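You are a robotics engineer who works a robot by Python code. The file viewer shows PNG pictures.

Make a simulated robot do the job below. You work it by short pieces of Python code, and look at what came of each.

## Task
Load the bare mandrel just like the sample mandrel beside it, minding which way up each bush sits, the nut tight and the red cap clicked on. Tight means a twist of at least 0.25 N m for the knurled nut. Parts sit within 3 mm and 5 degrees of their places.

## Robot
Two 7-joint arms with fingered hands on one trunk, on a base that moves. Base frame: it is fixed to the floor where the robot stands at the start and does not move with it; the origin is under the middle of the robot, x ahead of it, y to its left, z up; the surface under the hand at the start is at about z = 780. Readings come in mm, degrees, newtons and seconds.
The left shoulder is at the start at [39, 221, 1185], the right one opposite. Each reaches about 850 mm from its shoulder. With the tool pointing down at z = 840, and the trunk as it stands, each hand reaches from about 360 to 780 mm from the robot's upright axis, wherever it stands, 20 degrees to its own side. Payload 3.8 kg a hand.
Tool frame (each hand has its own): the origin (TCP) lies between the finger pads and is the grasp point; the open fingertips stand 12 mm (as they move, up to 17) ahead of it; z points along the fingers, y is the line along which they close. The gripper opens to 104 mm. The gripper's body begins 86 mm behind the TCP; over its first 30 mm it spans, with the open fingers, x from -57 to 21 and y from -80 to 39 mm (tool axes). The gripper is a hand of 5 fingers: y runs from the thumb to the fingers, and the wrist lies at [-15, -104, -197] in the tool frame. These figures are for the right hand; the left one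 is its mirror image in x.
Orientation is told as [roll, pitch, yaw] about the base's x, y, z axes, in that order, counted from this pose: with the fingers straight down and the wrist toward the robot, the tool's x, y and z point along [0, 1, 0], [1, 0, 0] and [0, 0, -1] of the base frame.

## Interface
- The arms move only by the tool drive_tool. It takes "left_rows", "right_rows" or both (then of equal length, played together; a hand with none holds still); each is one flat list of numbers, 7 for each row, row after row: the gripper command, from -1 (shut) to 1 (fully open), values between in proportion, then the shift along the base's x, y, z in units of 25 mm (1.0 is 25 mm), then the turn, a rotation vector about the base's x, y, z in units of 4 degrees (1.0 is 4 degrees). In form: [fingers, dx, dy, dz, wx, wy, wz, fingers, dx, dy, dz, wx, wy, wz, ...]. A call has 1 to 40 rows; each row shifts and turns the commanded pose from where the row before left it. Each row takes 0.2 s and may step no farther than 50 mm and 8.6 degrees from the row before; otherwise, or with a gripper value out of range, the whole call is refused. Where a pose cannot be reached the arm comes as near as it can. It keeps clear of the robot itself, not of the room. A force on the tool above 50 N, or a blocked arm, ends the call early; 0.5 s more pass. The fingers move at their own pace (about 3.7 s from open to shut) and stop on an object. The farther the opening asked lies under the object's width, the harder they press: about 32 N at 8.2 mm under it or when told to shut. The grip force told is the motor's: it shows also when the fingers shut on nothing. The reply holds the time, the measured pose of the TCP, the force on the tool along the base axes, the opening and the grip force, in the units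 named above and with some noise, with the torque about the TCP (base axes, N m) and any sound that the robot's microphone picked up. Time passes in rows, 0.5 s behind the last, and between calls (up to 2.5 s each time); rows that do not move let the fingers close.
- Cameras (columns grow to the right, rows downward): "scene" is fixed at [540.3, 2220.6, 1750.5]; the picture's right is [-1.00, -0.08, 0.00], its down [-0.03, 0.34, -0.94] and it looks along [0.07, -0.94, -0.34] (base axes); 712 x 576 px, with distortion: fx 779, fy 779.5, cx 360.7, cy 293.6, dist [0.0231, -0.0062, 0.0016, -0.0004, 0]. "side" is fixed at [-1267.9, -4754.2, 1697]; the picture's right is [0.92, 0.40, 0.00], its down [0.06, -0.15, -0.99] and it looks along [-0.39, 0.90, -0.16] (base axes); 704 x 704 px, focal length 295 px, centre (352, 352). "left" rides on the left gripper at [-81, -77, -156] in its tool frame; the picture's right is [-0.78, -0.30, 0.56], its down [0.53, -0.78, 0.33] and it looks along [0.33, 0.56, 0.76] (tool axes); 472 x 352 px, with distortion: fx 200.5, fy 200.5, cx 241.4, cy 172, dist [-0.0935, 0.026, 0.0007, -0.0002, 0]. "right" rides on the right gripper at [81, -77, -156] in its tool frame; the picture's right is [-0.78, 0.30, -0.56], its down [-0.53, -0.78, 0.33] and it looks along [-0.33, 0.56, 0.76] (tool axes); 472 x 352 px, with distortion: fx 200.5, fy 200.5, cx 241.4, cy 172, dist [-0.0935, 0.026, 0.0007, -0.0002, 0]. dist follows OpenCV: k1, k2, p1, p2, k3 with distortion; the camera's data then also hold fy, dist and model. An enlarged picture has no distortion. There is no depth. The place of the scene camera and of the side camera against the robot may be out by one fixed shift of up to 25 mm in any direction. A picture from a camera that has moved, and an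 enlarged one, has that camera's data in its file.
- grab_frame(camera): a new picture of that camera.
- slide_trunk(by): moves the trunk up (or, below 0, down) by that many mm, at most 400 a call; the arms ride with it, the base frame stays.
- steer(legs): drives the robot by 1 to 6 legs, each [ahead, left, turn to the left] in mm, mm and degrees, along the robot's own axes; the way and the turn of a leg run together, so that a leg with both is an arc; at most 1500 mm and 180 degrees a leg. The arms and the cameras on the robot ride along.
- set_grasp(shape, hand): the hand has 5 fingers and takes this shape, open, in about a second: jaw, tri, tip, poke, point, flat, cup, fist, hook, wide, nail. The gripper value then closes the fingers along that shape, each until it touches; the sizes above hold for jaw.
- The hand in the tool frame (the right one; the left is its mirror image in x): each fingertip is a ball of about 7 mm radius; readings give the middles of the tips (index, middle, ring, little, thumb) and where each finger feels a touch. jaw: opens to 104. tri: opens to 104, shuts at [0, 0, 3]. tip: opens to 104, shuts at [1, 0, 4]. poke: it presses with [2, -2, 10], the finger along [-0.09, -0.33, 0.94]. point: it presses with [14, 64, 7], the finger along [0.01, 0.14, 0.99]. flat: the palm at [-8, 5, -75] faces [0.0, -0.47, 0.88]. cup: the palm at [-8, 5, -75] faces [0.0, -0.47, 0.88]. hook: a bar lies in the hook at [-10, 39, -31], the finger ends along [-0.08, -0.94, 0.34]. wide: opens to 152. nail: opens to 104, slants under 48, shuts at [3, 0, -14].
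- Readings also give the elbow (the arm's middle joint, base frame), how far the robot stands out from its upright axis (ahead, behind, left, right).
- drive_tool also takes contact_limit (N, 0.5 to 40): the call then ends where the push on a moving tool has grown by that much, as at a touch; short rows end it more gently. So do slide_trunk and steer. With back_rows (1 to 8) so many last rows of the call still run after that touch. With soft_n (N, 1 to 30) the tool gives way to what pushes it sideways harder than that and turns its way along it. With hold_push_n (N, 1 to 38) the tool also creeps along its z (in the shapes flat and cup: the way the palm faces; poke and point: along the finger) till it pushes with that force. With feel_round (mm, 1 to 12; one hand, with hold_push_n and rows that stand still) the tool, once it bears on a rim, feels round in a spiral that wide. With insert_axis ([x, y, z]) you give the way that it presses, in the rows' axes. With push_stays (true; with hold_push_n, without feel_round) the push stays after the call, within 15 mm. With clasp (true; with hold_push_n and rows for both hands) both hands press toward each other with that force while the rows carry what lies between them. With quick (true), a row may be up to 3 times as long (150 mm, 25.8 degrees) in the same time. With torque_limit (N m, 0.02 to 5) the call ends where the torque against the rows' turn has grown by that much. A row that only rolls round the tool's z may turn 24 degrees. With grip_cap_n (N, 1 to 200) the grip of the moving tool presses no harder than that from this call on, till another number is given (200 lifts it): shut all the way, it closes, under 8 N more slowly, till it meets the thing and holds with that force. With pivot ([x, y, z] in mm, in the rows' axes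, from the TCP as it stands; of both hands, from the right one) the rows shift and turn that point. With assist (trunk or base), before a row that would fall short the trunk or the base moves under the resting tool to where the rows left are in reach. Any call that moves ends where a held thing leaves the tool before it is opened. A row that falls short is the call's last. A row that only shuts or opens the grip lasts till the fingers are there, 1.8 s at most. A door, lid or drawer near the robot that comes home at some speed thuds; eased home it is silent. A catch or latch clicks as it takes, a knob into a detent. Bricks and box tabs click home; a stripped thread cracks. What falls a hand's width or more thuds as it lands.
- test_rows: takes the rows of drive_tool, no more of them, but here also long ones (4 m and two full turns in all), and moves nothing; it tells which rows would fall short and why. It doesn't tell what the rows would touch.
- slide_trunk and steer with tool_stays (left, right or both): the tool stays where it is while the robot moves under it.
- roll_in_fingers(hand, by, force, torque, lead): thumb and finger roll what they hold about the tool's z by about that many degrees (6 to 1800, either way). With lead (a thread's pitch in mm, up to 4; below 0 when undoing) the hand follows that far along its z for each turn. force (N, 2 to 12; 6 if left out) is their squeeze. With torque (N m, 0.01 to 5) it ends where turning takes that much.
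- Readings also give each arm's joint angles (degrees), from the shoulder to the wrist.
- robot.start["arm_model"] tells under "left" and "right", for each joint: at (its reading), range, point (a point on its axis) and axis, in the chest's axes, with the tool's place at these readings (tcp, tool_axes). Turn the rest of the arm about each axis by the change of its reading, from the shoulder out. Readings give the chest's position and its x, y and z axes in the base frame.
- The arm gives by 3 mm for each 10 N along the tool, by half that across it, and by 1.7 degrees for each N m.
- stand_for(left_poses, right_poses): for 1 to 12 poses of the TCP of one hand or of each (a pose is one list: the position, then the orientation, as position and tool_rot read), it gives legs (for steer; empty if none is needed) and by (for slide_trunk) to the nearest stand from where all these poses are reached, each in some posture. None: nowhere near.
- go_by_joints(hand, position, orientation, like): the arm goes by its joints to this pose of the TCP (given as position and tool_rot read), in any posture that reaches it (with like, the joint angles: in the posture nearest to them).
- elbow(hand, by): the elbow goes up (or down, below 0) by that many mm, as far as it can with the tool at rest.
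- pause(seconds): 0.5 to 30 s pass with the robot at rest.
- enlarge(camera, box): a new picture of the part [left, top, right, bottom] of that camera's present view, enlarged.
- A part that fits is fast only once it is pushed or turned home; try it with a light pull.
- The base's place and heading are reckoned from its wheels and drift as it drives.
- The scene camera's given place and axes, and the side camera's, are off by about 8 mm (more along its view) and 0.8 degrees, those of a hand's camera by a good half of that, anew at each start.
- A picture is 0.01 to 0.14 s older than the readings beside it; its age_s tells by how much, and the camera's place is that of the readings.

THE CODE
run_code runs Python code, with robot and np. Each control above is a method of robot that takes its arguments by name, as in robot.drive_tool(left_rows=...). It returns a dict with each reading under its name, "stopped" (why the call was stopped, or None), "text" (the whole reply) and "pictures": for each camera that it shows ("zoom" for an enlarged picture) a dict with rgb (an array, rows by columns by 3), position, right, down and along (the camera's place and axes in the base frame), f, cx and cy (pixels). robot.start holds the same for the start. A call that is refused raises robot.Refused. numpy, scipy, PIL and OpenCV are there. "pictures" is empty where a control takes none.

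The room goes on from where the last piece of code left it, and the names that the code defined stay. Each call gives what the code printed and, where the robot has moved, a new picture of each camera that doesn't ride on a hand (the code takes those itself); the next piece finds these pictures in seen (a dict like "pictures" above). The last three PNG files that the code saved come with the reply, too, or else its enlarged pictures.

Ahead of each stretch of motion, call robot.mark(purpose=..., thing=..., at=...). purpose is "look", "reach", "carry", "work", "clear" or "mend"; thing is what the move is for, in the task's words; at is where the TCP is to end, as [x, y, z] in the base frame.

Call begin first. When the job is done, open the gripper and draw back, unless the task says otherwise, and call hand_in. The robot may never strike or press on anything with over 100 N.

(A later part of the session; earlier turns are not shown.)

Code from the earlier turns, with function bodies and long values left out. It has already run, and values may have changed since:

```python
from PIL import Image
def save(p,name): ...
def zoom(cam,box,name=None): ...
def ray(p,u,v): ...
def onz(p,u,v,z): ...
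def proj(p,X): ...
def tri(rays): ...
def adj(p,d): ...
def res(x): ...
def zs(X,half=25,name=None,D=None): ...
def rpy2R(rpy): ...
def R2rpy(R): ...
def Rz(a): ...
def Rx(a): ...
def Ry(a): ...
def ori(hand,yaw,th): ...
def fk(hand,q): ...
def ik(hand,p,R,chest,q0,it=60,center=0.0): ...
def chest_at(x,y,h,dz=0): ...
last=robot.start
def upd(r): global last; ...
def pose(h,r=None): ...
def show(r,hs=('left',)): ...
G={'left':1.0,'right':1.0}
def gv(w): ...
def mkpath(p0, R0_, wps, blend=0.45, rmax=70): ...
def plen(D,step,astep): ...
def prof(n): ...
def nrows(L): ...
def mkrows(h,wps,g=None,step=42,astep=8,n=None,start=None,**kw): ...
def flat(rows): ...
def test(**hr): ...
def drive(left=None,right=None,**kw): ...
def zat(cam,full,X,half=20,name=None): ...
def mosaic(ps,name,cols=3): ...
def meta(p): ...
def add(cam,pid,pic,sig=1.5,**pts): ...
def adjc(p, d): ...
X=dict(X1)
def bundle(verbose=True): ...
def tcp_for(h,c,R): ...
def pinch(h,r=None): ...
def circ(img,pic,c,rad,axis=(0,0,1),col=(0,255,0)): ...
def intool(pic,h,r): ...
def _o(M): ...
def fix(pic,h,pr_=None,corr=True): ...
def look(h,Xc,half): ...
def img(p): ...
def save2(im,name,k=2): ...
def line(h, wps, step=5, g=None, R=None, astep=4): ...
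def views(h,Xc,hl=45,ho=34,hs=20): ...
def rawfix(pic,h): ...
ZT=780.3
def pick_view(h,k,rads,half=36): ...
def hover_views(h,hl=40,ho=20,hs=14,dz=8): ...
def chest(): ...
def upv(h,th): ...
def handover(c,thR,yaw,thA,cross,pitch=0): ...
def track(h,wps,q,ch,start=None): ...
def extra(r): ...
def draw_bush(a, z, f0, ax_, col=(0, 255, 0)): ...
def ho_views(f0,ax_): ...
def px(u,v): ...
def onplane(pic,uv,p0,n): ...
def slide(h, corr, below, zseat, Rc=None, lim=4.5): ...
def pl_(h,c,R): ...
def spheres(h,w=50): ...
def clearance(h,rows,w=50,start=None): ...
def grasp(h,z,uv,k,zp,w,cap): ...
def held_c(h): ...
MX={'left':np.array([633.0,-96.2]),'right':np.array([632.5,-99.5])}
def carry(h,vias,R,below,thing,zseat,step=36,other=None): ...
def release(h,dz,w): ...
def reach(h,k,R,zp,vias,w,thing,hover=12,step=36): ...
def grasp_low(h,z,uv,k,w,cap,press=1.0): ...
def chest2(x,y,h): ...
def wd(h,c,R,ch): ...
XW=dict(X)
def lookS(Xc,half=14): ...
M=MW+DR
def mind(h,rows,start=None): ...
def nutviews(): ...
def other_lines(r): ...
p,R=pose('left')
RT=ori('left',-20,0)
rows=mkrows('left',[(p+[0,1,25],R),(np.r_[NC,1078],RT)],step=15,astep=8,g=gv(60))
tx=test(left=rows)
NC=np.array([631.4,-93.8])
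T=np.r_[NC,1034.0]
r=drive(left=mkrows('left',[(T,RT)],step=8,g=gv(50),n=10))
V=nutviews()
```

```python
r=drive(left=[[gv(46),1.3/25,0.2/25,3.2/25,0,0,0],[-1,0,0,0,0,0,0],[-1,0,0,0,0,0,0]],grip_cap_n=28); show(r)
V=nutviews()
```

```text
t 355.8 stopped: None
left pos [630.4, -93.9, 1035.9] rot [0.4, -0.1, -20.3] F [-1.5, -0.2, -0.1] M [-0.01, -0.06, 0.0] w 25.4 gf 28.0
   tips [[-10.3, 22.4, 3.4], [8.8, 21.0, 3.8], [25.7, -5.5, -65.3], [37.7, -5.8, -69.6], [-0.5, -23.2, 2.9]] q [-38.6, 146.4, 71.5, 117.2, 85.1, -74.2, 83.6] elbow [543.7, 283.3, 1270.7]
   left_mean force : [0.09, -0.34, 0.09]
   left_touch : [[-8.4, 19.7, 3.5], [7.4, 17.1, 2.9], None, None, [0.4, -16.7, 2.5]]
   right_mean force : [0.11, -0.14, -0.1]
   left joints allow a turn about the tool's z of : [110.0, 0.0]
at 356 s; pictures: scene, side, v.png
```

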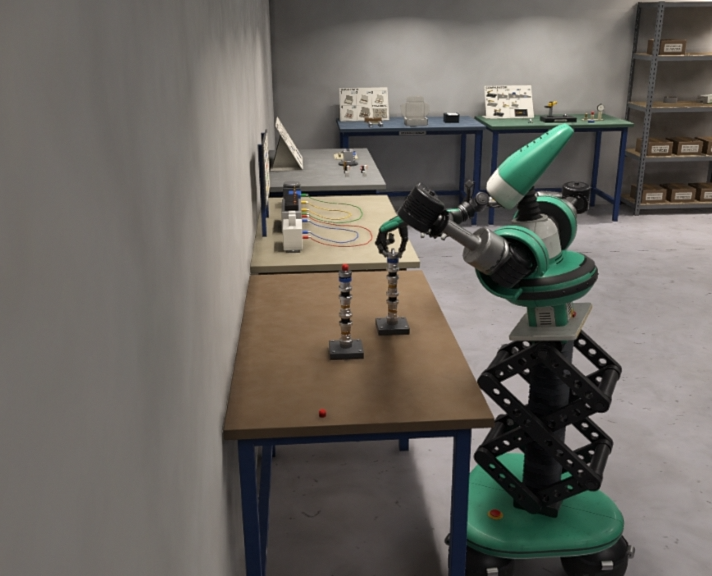

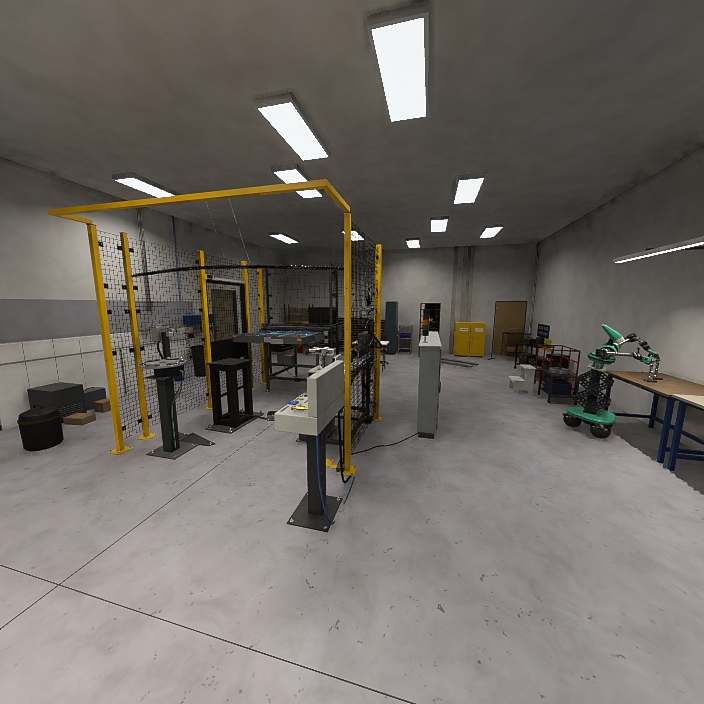

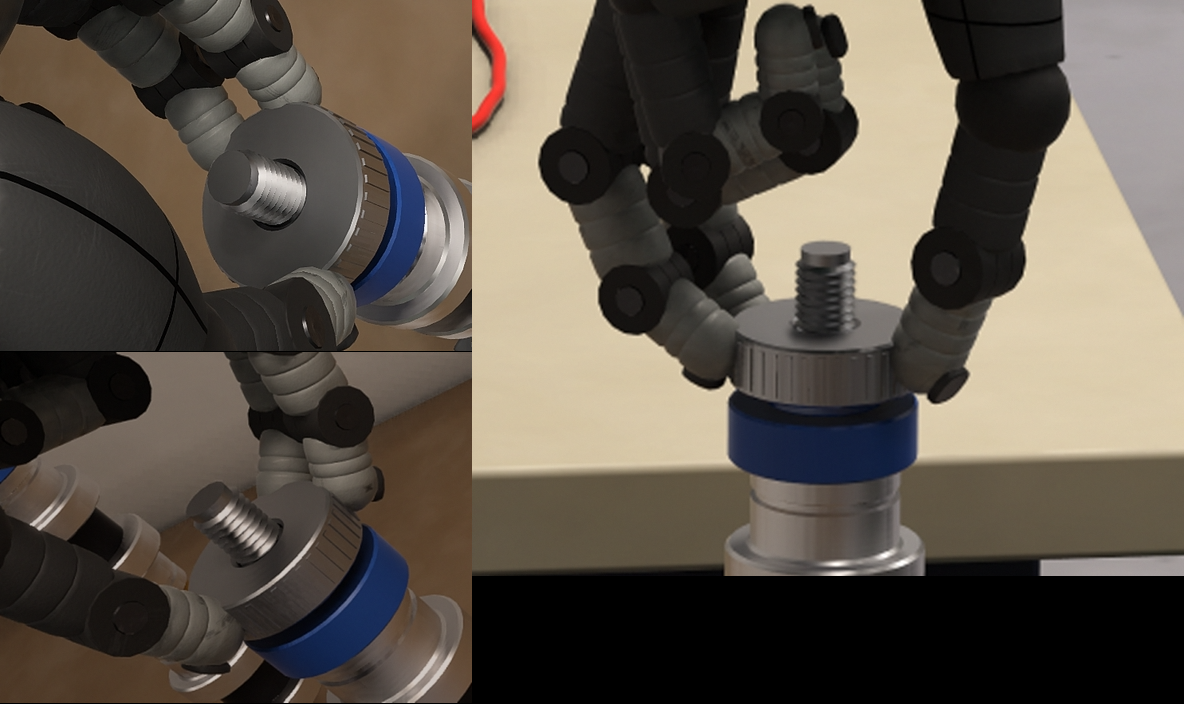

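```python
robot.mark(purpose='work',thing='knurled nut',at=pose('left')[0].tolist())
k0=look('right',M-[0,0,22],13)
r=drive(left=[[-1,0,0,0,0,0,-0.5]]*14,torque_limit=0.38); show(r); print(other_lines(r))
k1=look('right',M-[0,0,22],13); mosaic([k0,k1],'k.png',2)
V=nutviews()
```

```text
t 358.7 stopped: stopped in row 9 (left hand): the torque grew by the amount asked; the commanded pose is now the measured one
left pos [631.5, -92.9, 1036.4] rot [0.6, -0.3, -34.1] F [-1.4, -0.4, -1.2] M [0.03, -0.02, 0.33] w 25.4 gf 28.0
   tips [[-9.1, 23.2, 3.7], [9.8, 18.4, 4.0], [25.3, -3.3, -65.7], [36.6, -6.1, -71.2], [-3.0, -21.6, 2.5]] q [-41.0, 141.3, 72.8, 118.5, 84.9, -67.5, 68.5] elbow [547.2, 306.3, 1254.1]
   left_touch : [[-8.6, 18.0, 4.2], [7.4, 15.5, 4.5], None, None, [-3.4, -18.4, 3.2]]
   left joints allow a turn about the tool's z of : [100.0, -20.0]
   stopped in row 9 (left hand) : the torque grew by the amount asked; the commanded pose is now the measured one
['clock: 358.7', "left joints allow a turn about the tool's z of: [100.0, -20.0]", 'stopped in row 9 (left hand): the torque grew by the amount asked; the commanded pose is now the measured one']
at 359 s; pictures: scene, side, k.png, v.png
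```

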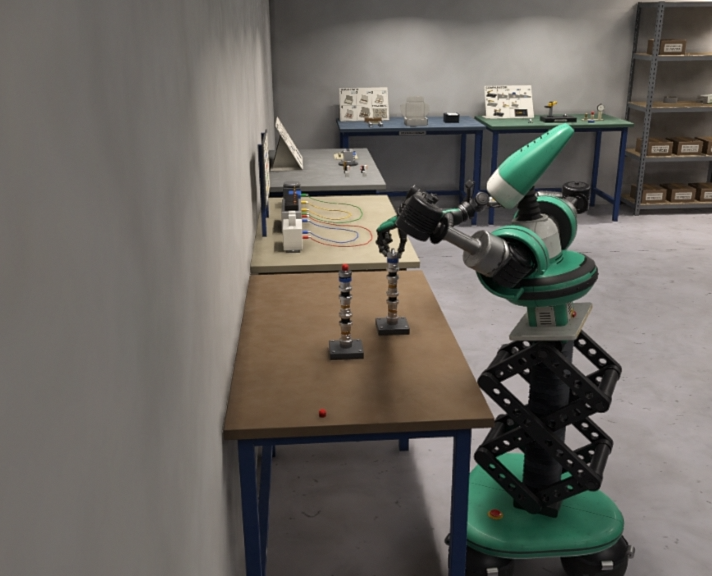

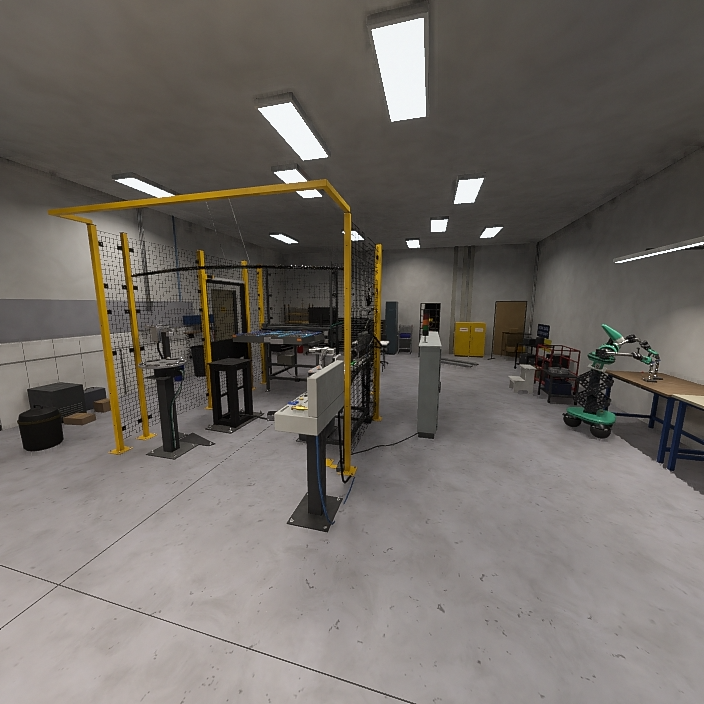

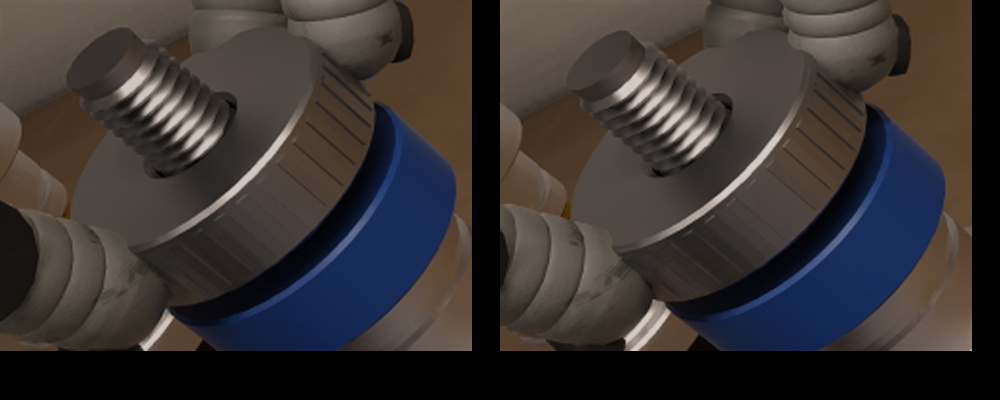

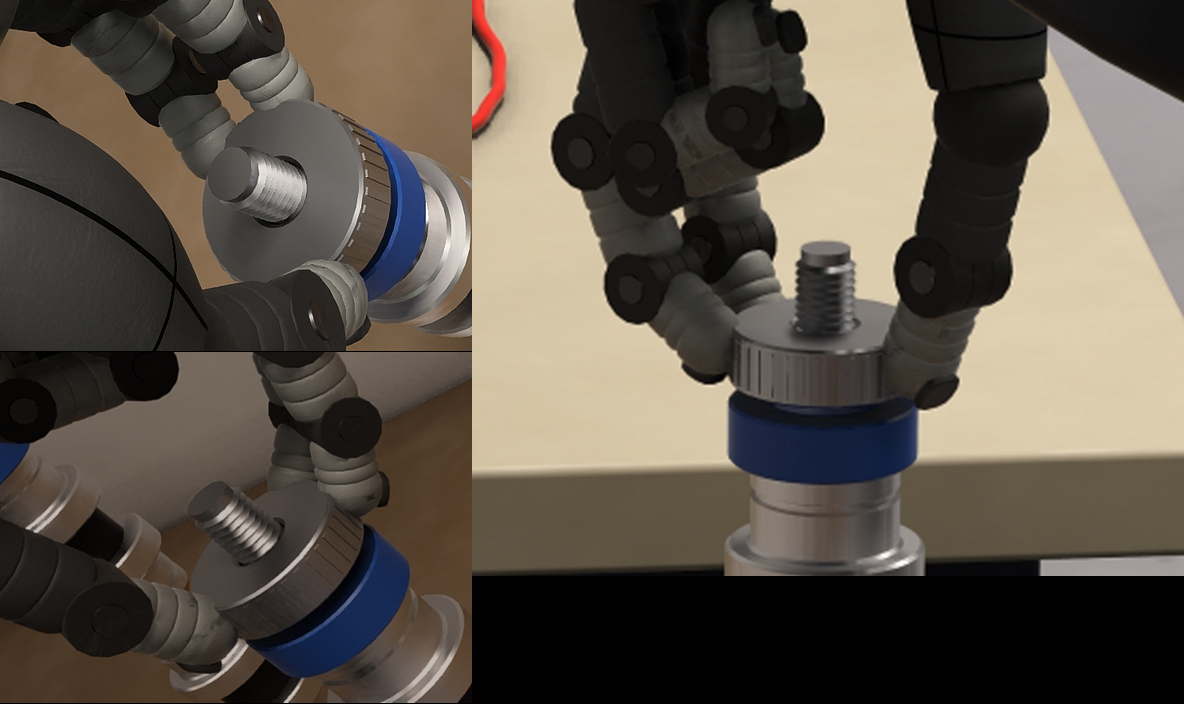

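```python
p,R=pose('left')
robot.mark(purpose='clear',thing='knurled nut',at=(p+[0,0,45]).tolist())
r=drive(left=np.vstack([[[gv(50),0,0,0,0,0,0]],mkrows('left',[(p+[0,0,46],R)],step=18,g=gv(56))])); show(r); print(other_lines(r))
X['cap']=XW['cap']+[-3.4,2.3,0]
robot.mark(purpose='reach',thing='red cap',at=[X['cap'][0],X['cap'][1],793.5])
r=upd(robot.set_grasp(shape='tip',hand='left')); G['left']=1.0
p,R=pose('left'); Rk=ori('left',10,0)
reach('left','cap',Rk,ZT+9,lambda T:[(np.array([655,170,1075.]),ori('left',-12,0)),(T+[-12,-25,80],Rk)],38,'red cap',hover=15,step=40)
z=pick_view('left','cap',(6.5,),30)
save(lookS(X['cap'],16),'b.png')
save(lookS((M+X['stop'])/2-[0,0,25],28),'c.png')
```

```text
t 361.3 stopped: None
left pos [630.2, -92.9, 1081.5] rot [0.5, -0.2, -34.7] F [-1.5, 0.5, -0.1] M [-0.01, 0.04, 0.04] w 55.6 gf 0.0
   tips [[-8.2, 34.9, 3.8], [8.5, 35.1, 4.3], [25.4, -7.2, -54.9], [37.4, -7.2, -61.8], [-0.6, -35.3, 3.1]] q [-37.3, 141.9, 75.7, 114.2, 91.8, -70.4, 63.1] elbow [536.7, 306.0, 1266.9]
   left joints allow a turn about the tool's z of : [90.0, -10.0]
['clock: 361.3', "left joints allow a turn about the tool's z of: [90.0, -10.0]"]
{'sample': 60, 'mandrel': 0, 'wall': 201, 'bench': 15} every row is in reach
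t 367.2 stopped: None
left pos [782.0, 488.9, 807.8] rot [0.1, 0.0, 9.8] F [0.1, 0.3, -0.1] M [0.0, -0.01, 0.0] w 35.9 gf 0.1
   tips [[0.1, 25.7, 4.1], [9.6, -3.4, -46.6], [25.4, -7.2, -54.9], [35.8, -7.7, -61.8], [-0.1, -27.3, 3.0]] q [-37.4, 67.1, 46.2, 94.2, 61.1, -52.1, 22.7] elbow [349.9, 503.4, 1029.5]
   left joints allow a turn about the tool's z of : [60.0, -140.0]
aim [782.07 488.72 792.9 ]
pred px*2 [469.21 348.69]
at 367 s; pictures: scene, side, a.png, b.png, c.png
```

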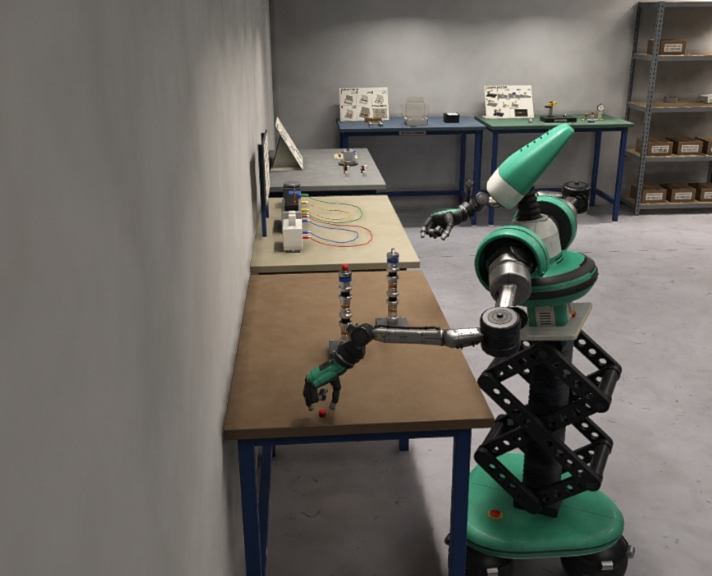

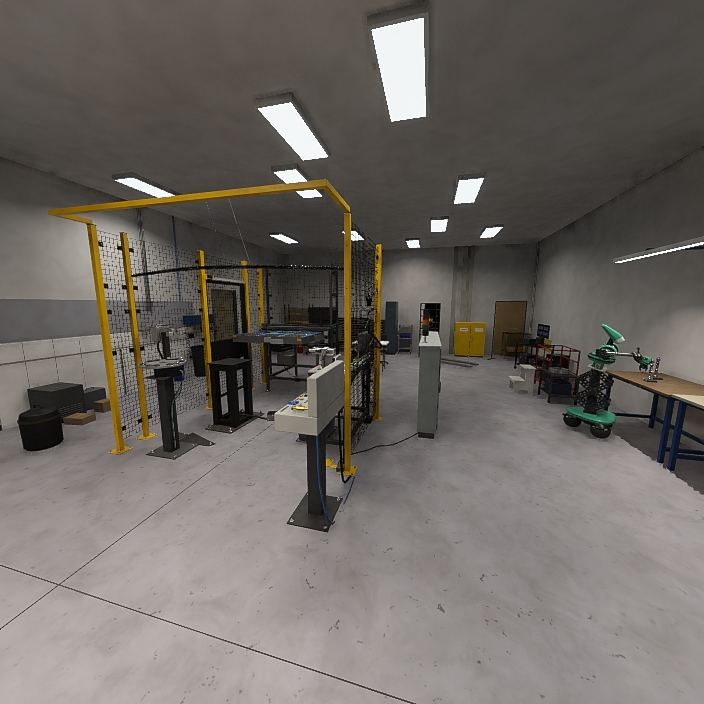

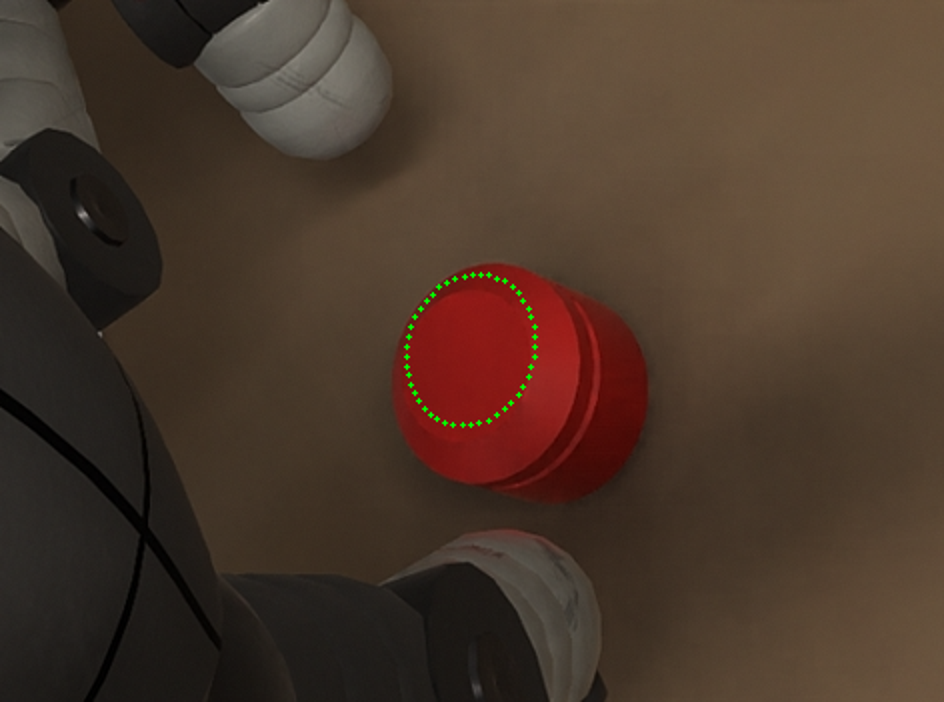

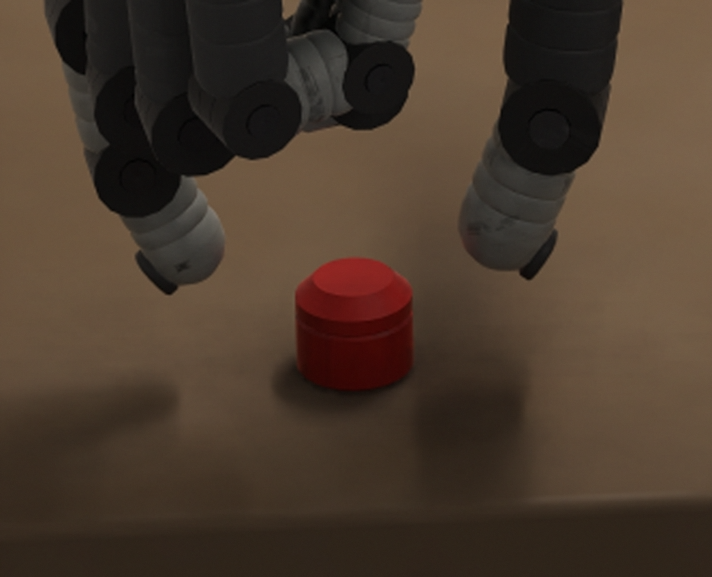

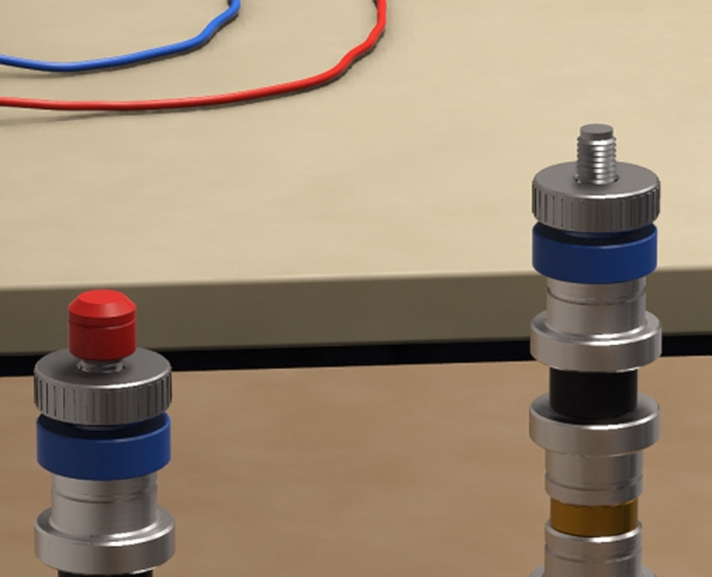

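```python
below,a0=grasp_low('left',z,(467,360),'cap',31,14,press=0.0); print(below)
t=last.get('left_touch'); assert t and t[0] and t[4] and last['left_gripper_width']>8
zl=look('left',pinch('left'),26); zs_=lookS(X['cap'],12); save2(img(zl),'a.png'); save(zs_,'b.png')
```

```text
corr [-1.7   0.08  0.  ] gap 15.09843468758288
t 369.6 stopped: stopped in row 9 (left hand): the force on the tool changed by as much as was asked; the commanded pose now lies on the row's line, as far along as the tool got
left pos [782.5, 487.5, 792.2] rot [0.1, 0.0, 9.8] F [-0.7, -0.6, 0.7] M [-0.02, -0.02, 0.02] w 32.9 gf 0.0
   tips [[-0.7, 23.0, 4.7], [9.6, -3.4, -46.6], [25.4, -7.2, -54.9], [37.7, -8.0, -62.5], [0.3, -24.3, 4.0]] q [-37.0, 67.1, 43.4, 93.7, 60.1, -49.7, 23.8] elbow [348.9, 502.9, 1027.2]
   left_touch : [[-3.2, 23.8, 11.7], None, None, None, None]
   left joints allow a turn about the tool's z of : [60.0, -130.0]
   stopped in row 9 (left hand) : the force on the tool changed by as much as was asked; the commanded pose now lies on the row's line, as far along as the tool got
t 371.5 stopped: None
left pos [782.3, 487.5, 792.5] rot [0.1, 0.0, 9.8] F [-0.2, 0.0, 2.0] M [0.02, -0.02, 0.03] w 14.3 gf 5.9
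   tips [[-1.2, 13.5, 4.0], [8.2, -3.2, -53.6], [25.2, -7.3, -61.5], [36.8, -8.2, -68.2], [0.0, -15.2, 2.6]] q [-37.0, 67.0, 43.4, 93.7, 60.1, -49.7, 23.7] elbow [350.5, 500.4, 1028.5]
   left_mean force : [-0.01, 0.0, 1.57]
   left_touch : [[0.1, 10.5, 5.1], None, None, None, [1.0, -10.1, 1.8]]
   right_mean force : [0.17, 0.03, 0.0]
   left joints allow a turn about the tool's z of : [60.0, -130.0]
12.200000000000045
at 372 s; pictures: scene, side, a.png, b.png
```

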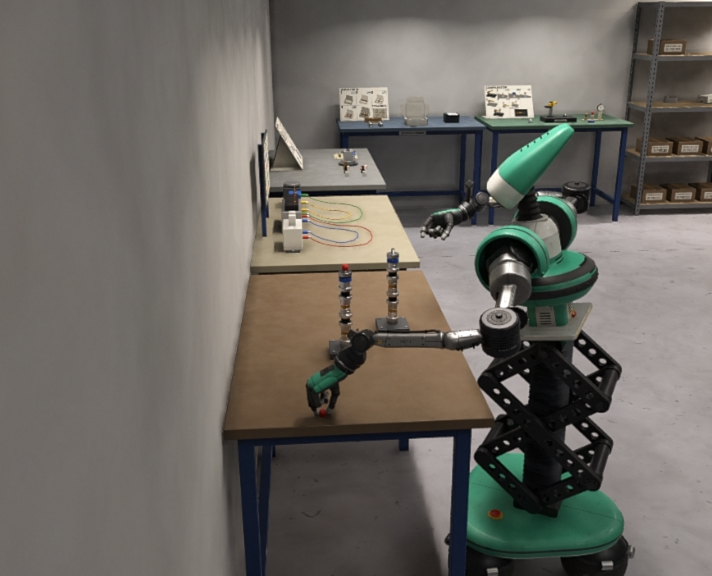

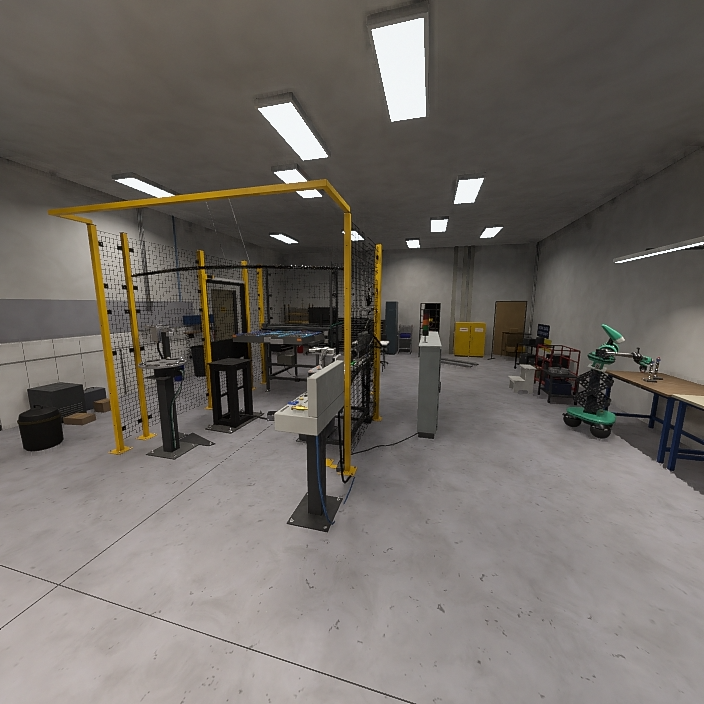

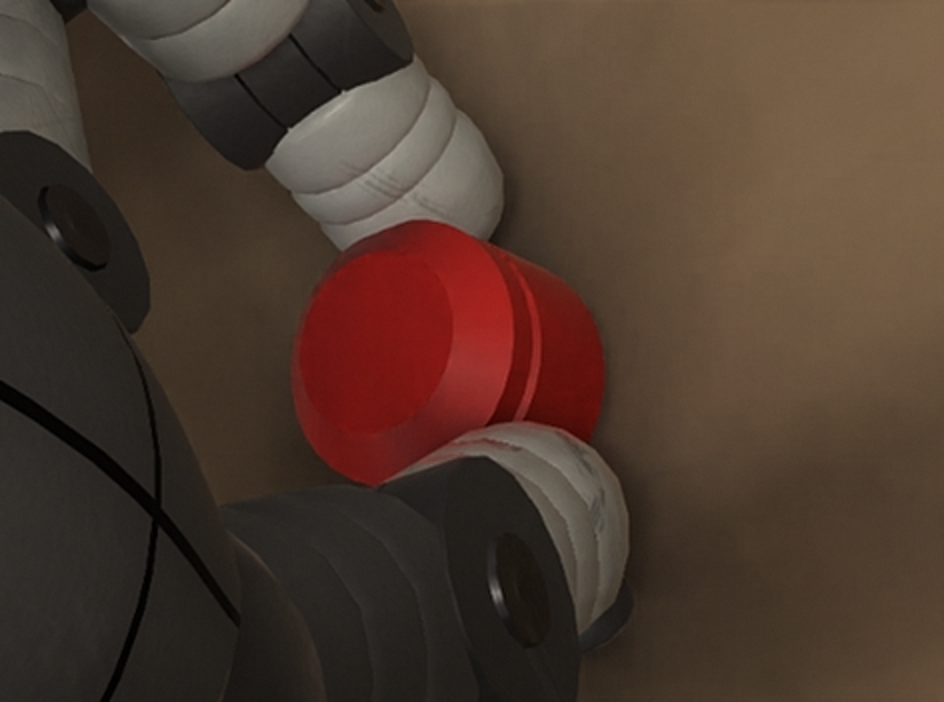

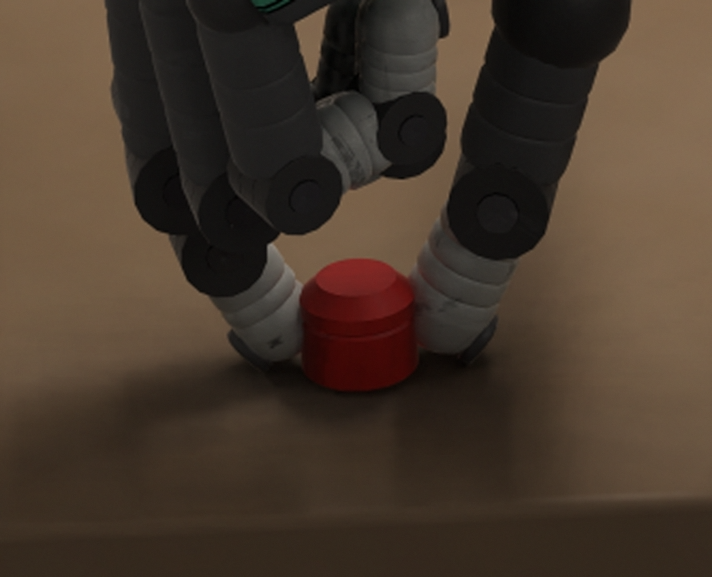

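```python
p,R=pose('left'); RC=ori('left',-25,0); MX['left']=np.array([631.0,-94.3])
carry('left',lambda T:[(p+[-5,-10,90],R),(np.array([660,180,1085.]),ori('left',-10,0)),(T+[3,40,22],RC)],RC,below,'red cap',1041.5,step=38)
V=hover_views('left',hl=32,ho=16,hs=10,dz=9)
```

```text
{'sample': 65, 'mandrel': -6, 'wall': 202, 'bench': 4} every row is in reach
t 376.4 stopped: None
left pos [629.4, -94.6, 1072.6] rot [-0.1, 0.2, -24.7] F [-0.4, 0.7, -0.5] M [0.0, -0.02, -0.04] w 14.3 gf 6.1
   tips [[-1.2, 14.3, 4.4], [7.9, -2.1, -58.5], [24.8, -5.3, -65.9], [36.8, -6.0, -71.0], [-0.6, -15.1, 3.0]] q [-37.0, 145.1, 74.7, 114.2, 89.9, -74.5, 75.2] elbow [536.6, 290.1, 1273.4]
   left_touch : [[-0.1, 8.5, 4.2], None, None, None, [-0.1, -9.2, 2.6]]
   left joints allow a turn about the tool's z of : [100.0, -10.0]
aim [ 631.1   -94.1  1075.34]
px per mm for +x,+y: [-6.69 -6.48] [-6.37  8.63] +z [-5.72 -2.16]
px per mm for +x,+y: [ 4.42 -8.84] [-9.7   3.73] +z [-9.64 -8.17]
px per mm for +x,+y: [-5.04 -0.09] [-0.22  1.43] +z [ 0.04 -4.84]
at 376 s; pictures: scene, side, a.png, b.png, c.png
```

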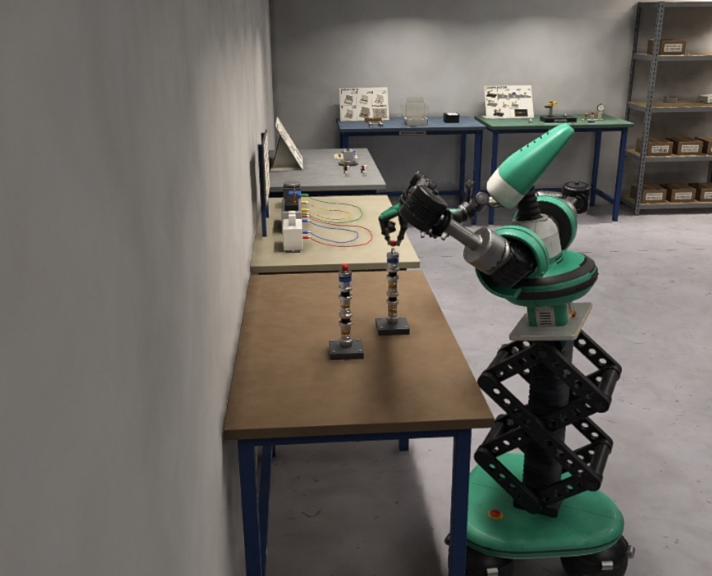

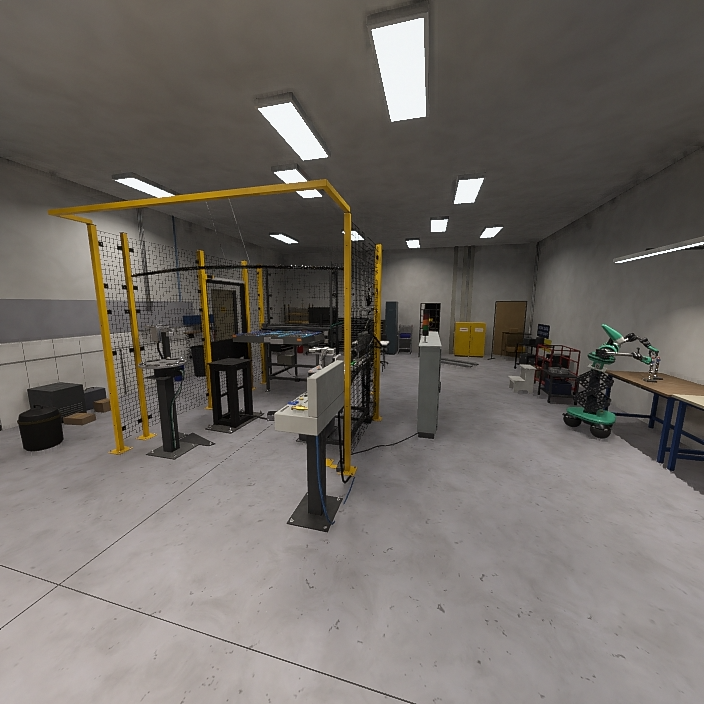

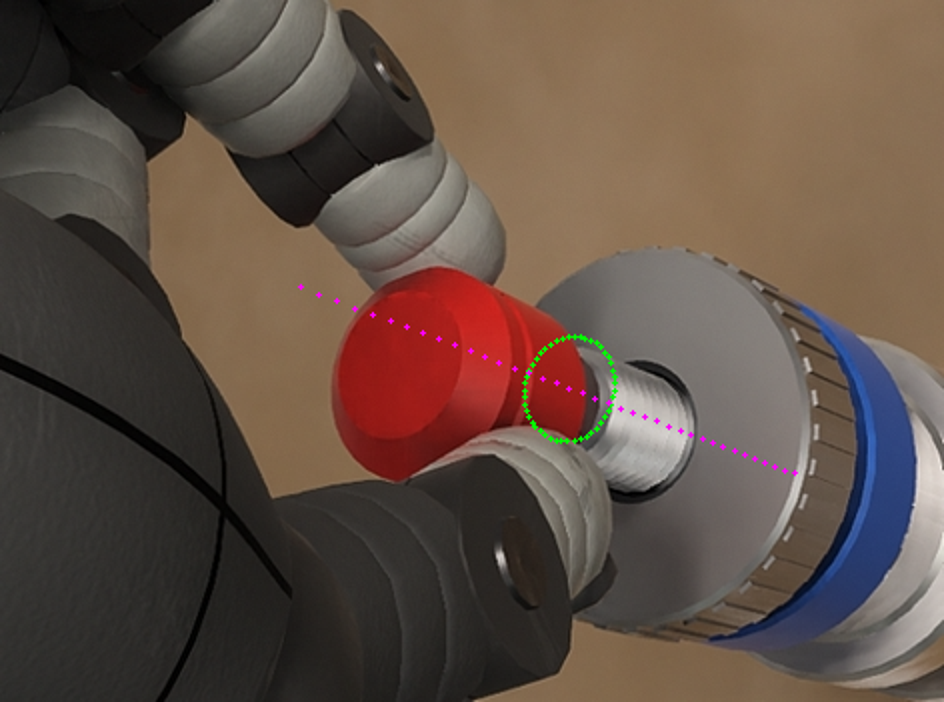

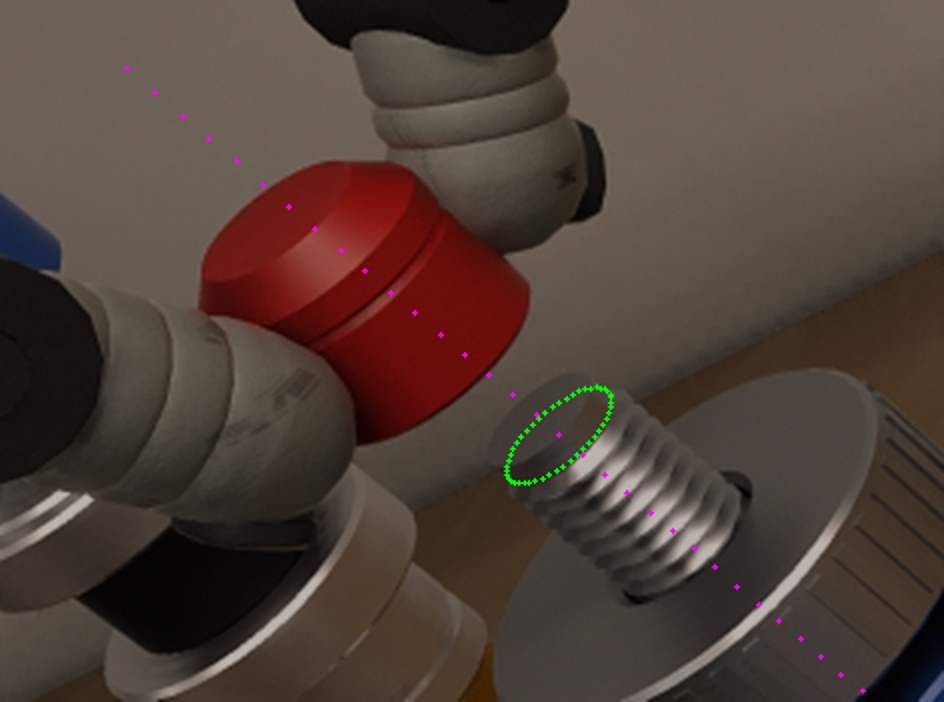

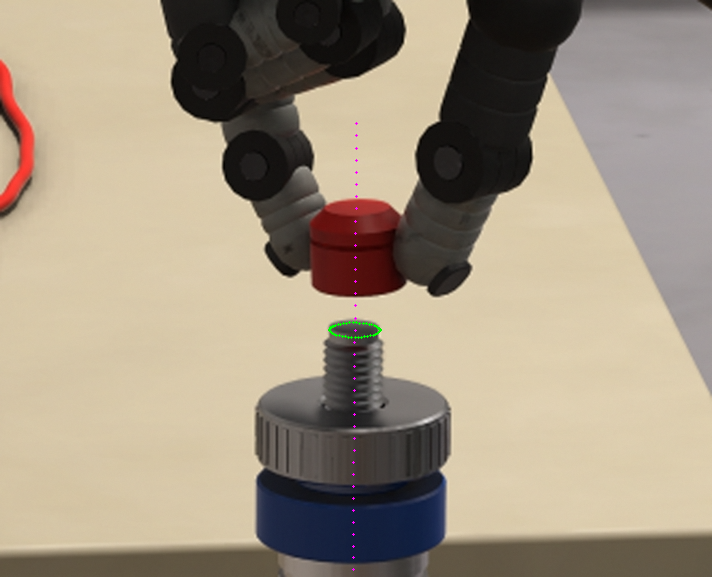

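```python
p,R=pose('left'); pc0=p.copy(); a=p+[0.2,-1.6,-6.5]
r=drive(left=line('left',[a],step=2.5,R=Rz(-25)@Ry(-1.8)@Rz(25)@R)); show(r)
V=hover_views('left',hl=28,ho=14,hs=10,dz=5)
```

```text
t 377.4 stopped: None
left pos [629.3, -97.5, 1068.2] rot [0.2, -1.7, -24.7] F [0.1, -0.3, -0.3] M [-0.03, -0.04, 0.03] w 13.7 gf 6.0
   tips [[-1.2, 14.3, 4.4], [7.9, -2.1, -58.5], [24.8, -5.3, -65.9], [36.8, -6.0, -71.0], [-0.6, -15.1, 3.0]] q [-36.6, 145.1, 74.0, 116.1, 87.3, -73.7, 77.4] elbow [536.5, 291.6, 1276.4]
   left_touch : [[0.9, 9.1, 3.2], None, None, None, [1.8, -7.9, 2.2]]
   left joints allow a turn about the tool's z of : [110.0, -10.0]
px per mm for +x,+y: [-7.37 -7.43] [-7.34  9.84] +z [-6.8  -2.68]
px per mm for +x,+y: [  4.9  -10.04] [-10.96   4.16] +z [-10.77  -9.13]
px per mm for +x,+y: [-5.04 -0.09] [-0.22  1.44] +z [ 0.04 -4.84]
at 377 s; pictures: scene, side, a.png, b.png, c.png
```

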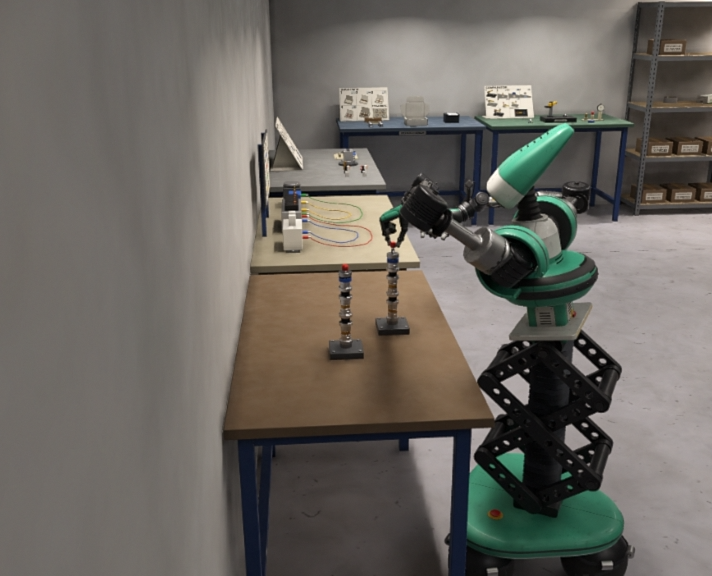

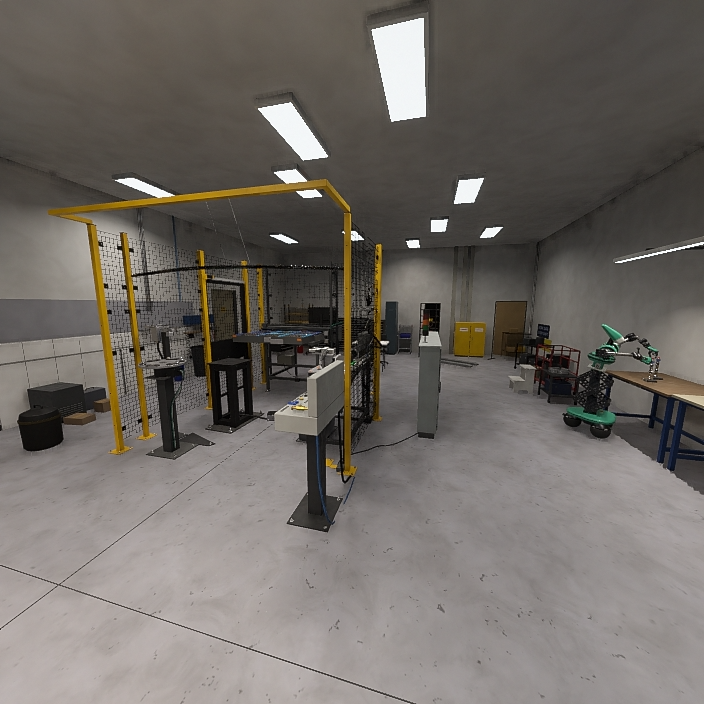

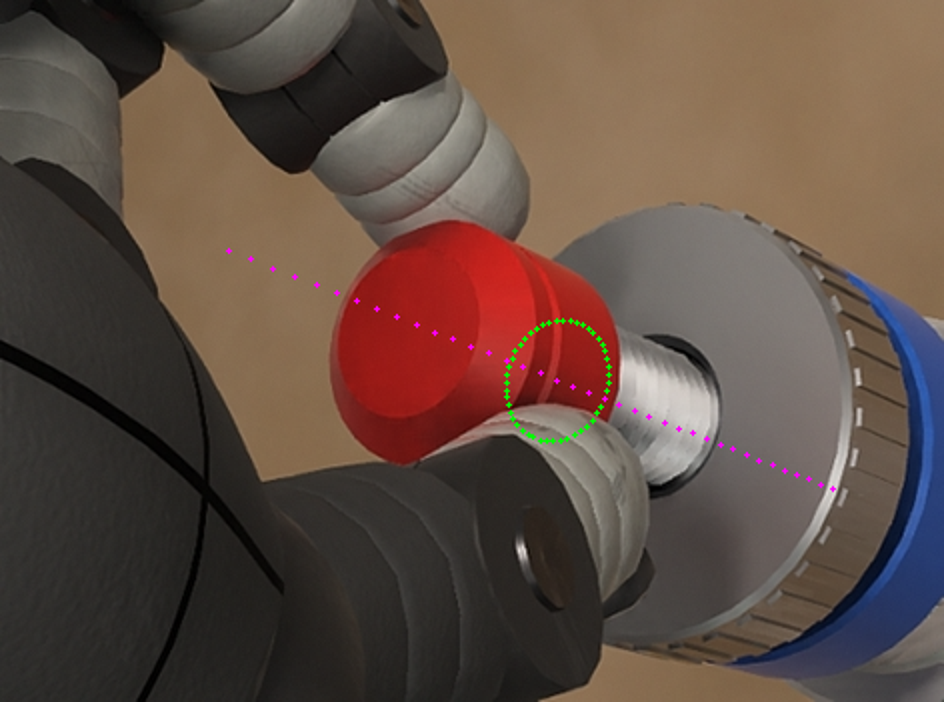

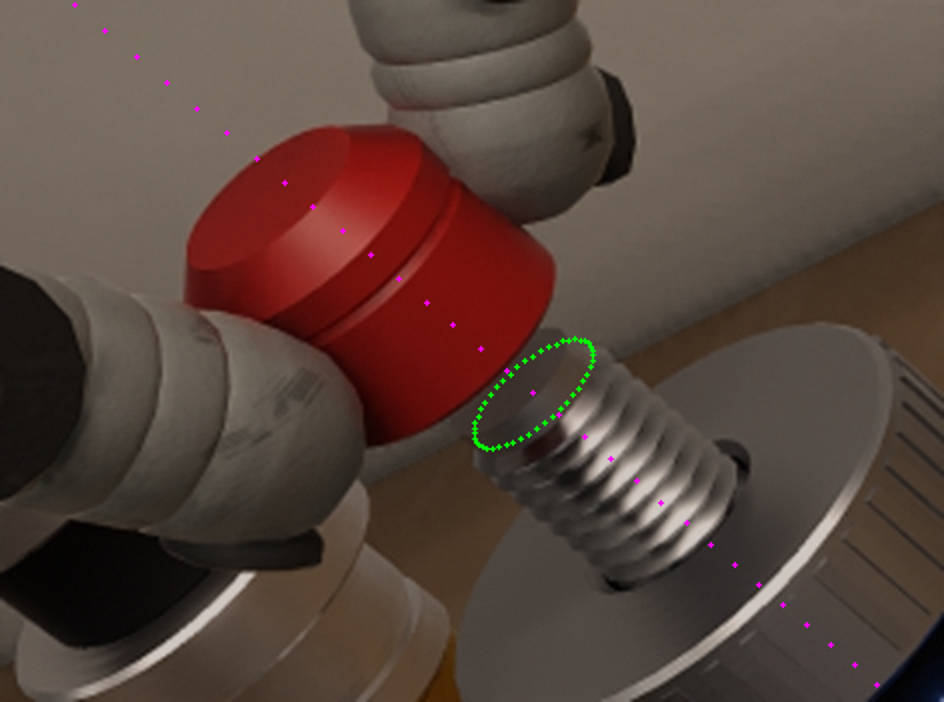

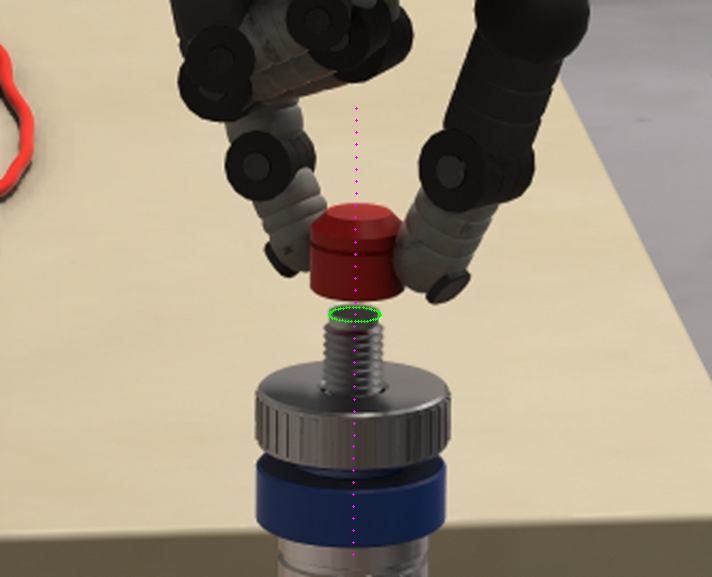

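```python
p,R=pose('left'); pc1=p.copy()
rows=np.vstack([line('left',[p+[0.6,-1.0,-3]],step=2),[[-1,0,0,-1.5/25,0,0,0]]*10])
r=drive(left=rows,contact_limit=6); show(r); print(other_lines(r),'in by',pc1[2]-pose('left')[0][2]-5)
def capviews():
    zl=look('left',M,28); zr=look('right',M,17); zs_=lookS(M,10)
    im=np.zeros((704,472+712,3),np.uint8); c=img(zs_); circ(c,zs_,np.r_[M[:2],XW['stop'][2]],6.3)
    im[:351,:472]=img(zl)[:351,:472]; im[352:703,:472]=img(zr)[:351,:472]; im[:576,472:]=c[:576,:712]
    Image.fromarray(im).save('v.png'); return zl,zr,zs_
V=capviews()
```

```text
t 380.3 stopped: None
left pos [630.3, -97.0, 1052.9] rot [0.1, -1.8, -24.7] F [-1.7, -1.8, 5.0] M [-0.04, 0.01, 0.03] w 15.7 gf 14.3
   tips [[-1.0, 13.6, 4.2], [7.9, -2.1, -58.5], [24.8, -5.3, -65.9], [36.8, -6.0, -71.0], [-1.4, -14.1, 2.4]] q [-37.5, 145.2, 72.4, 117.2, 85.2, -72.1, 79.0] elbow [537.7, 289.0, 1269.5]
   left_touch : [[0.8, 9.0, 3.6], None, None, None, [1.1, -8.4, 3.2]]
   left joints allow a turn about the tool's z of : [110.0, -10.0]
['clock: 380.3', "left joints allow a turn about the tool's z of: [110.0, -10.0]"] in by 10.299999999999955
at 380 s; pictures: scene, side, v.png
```

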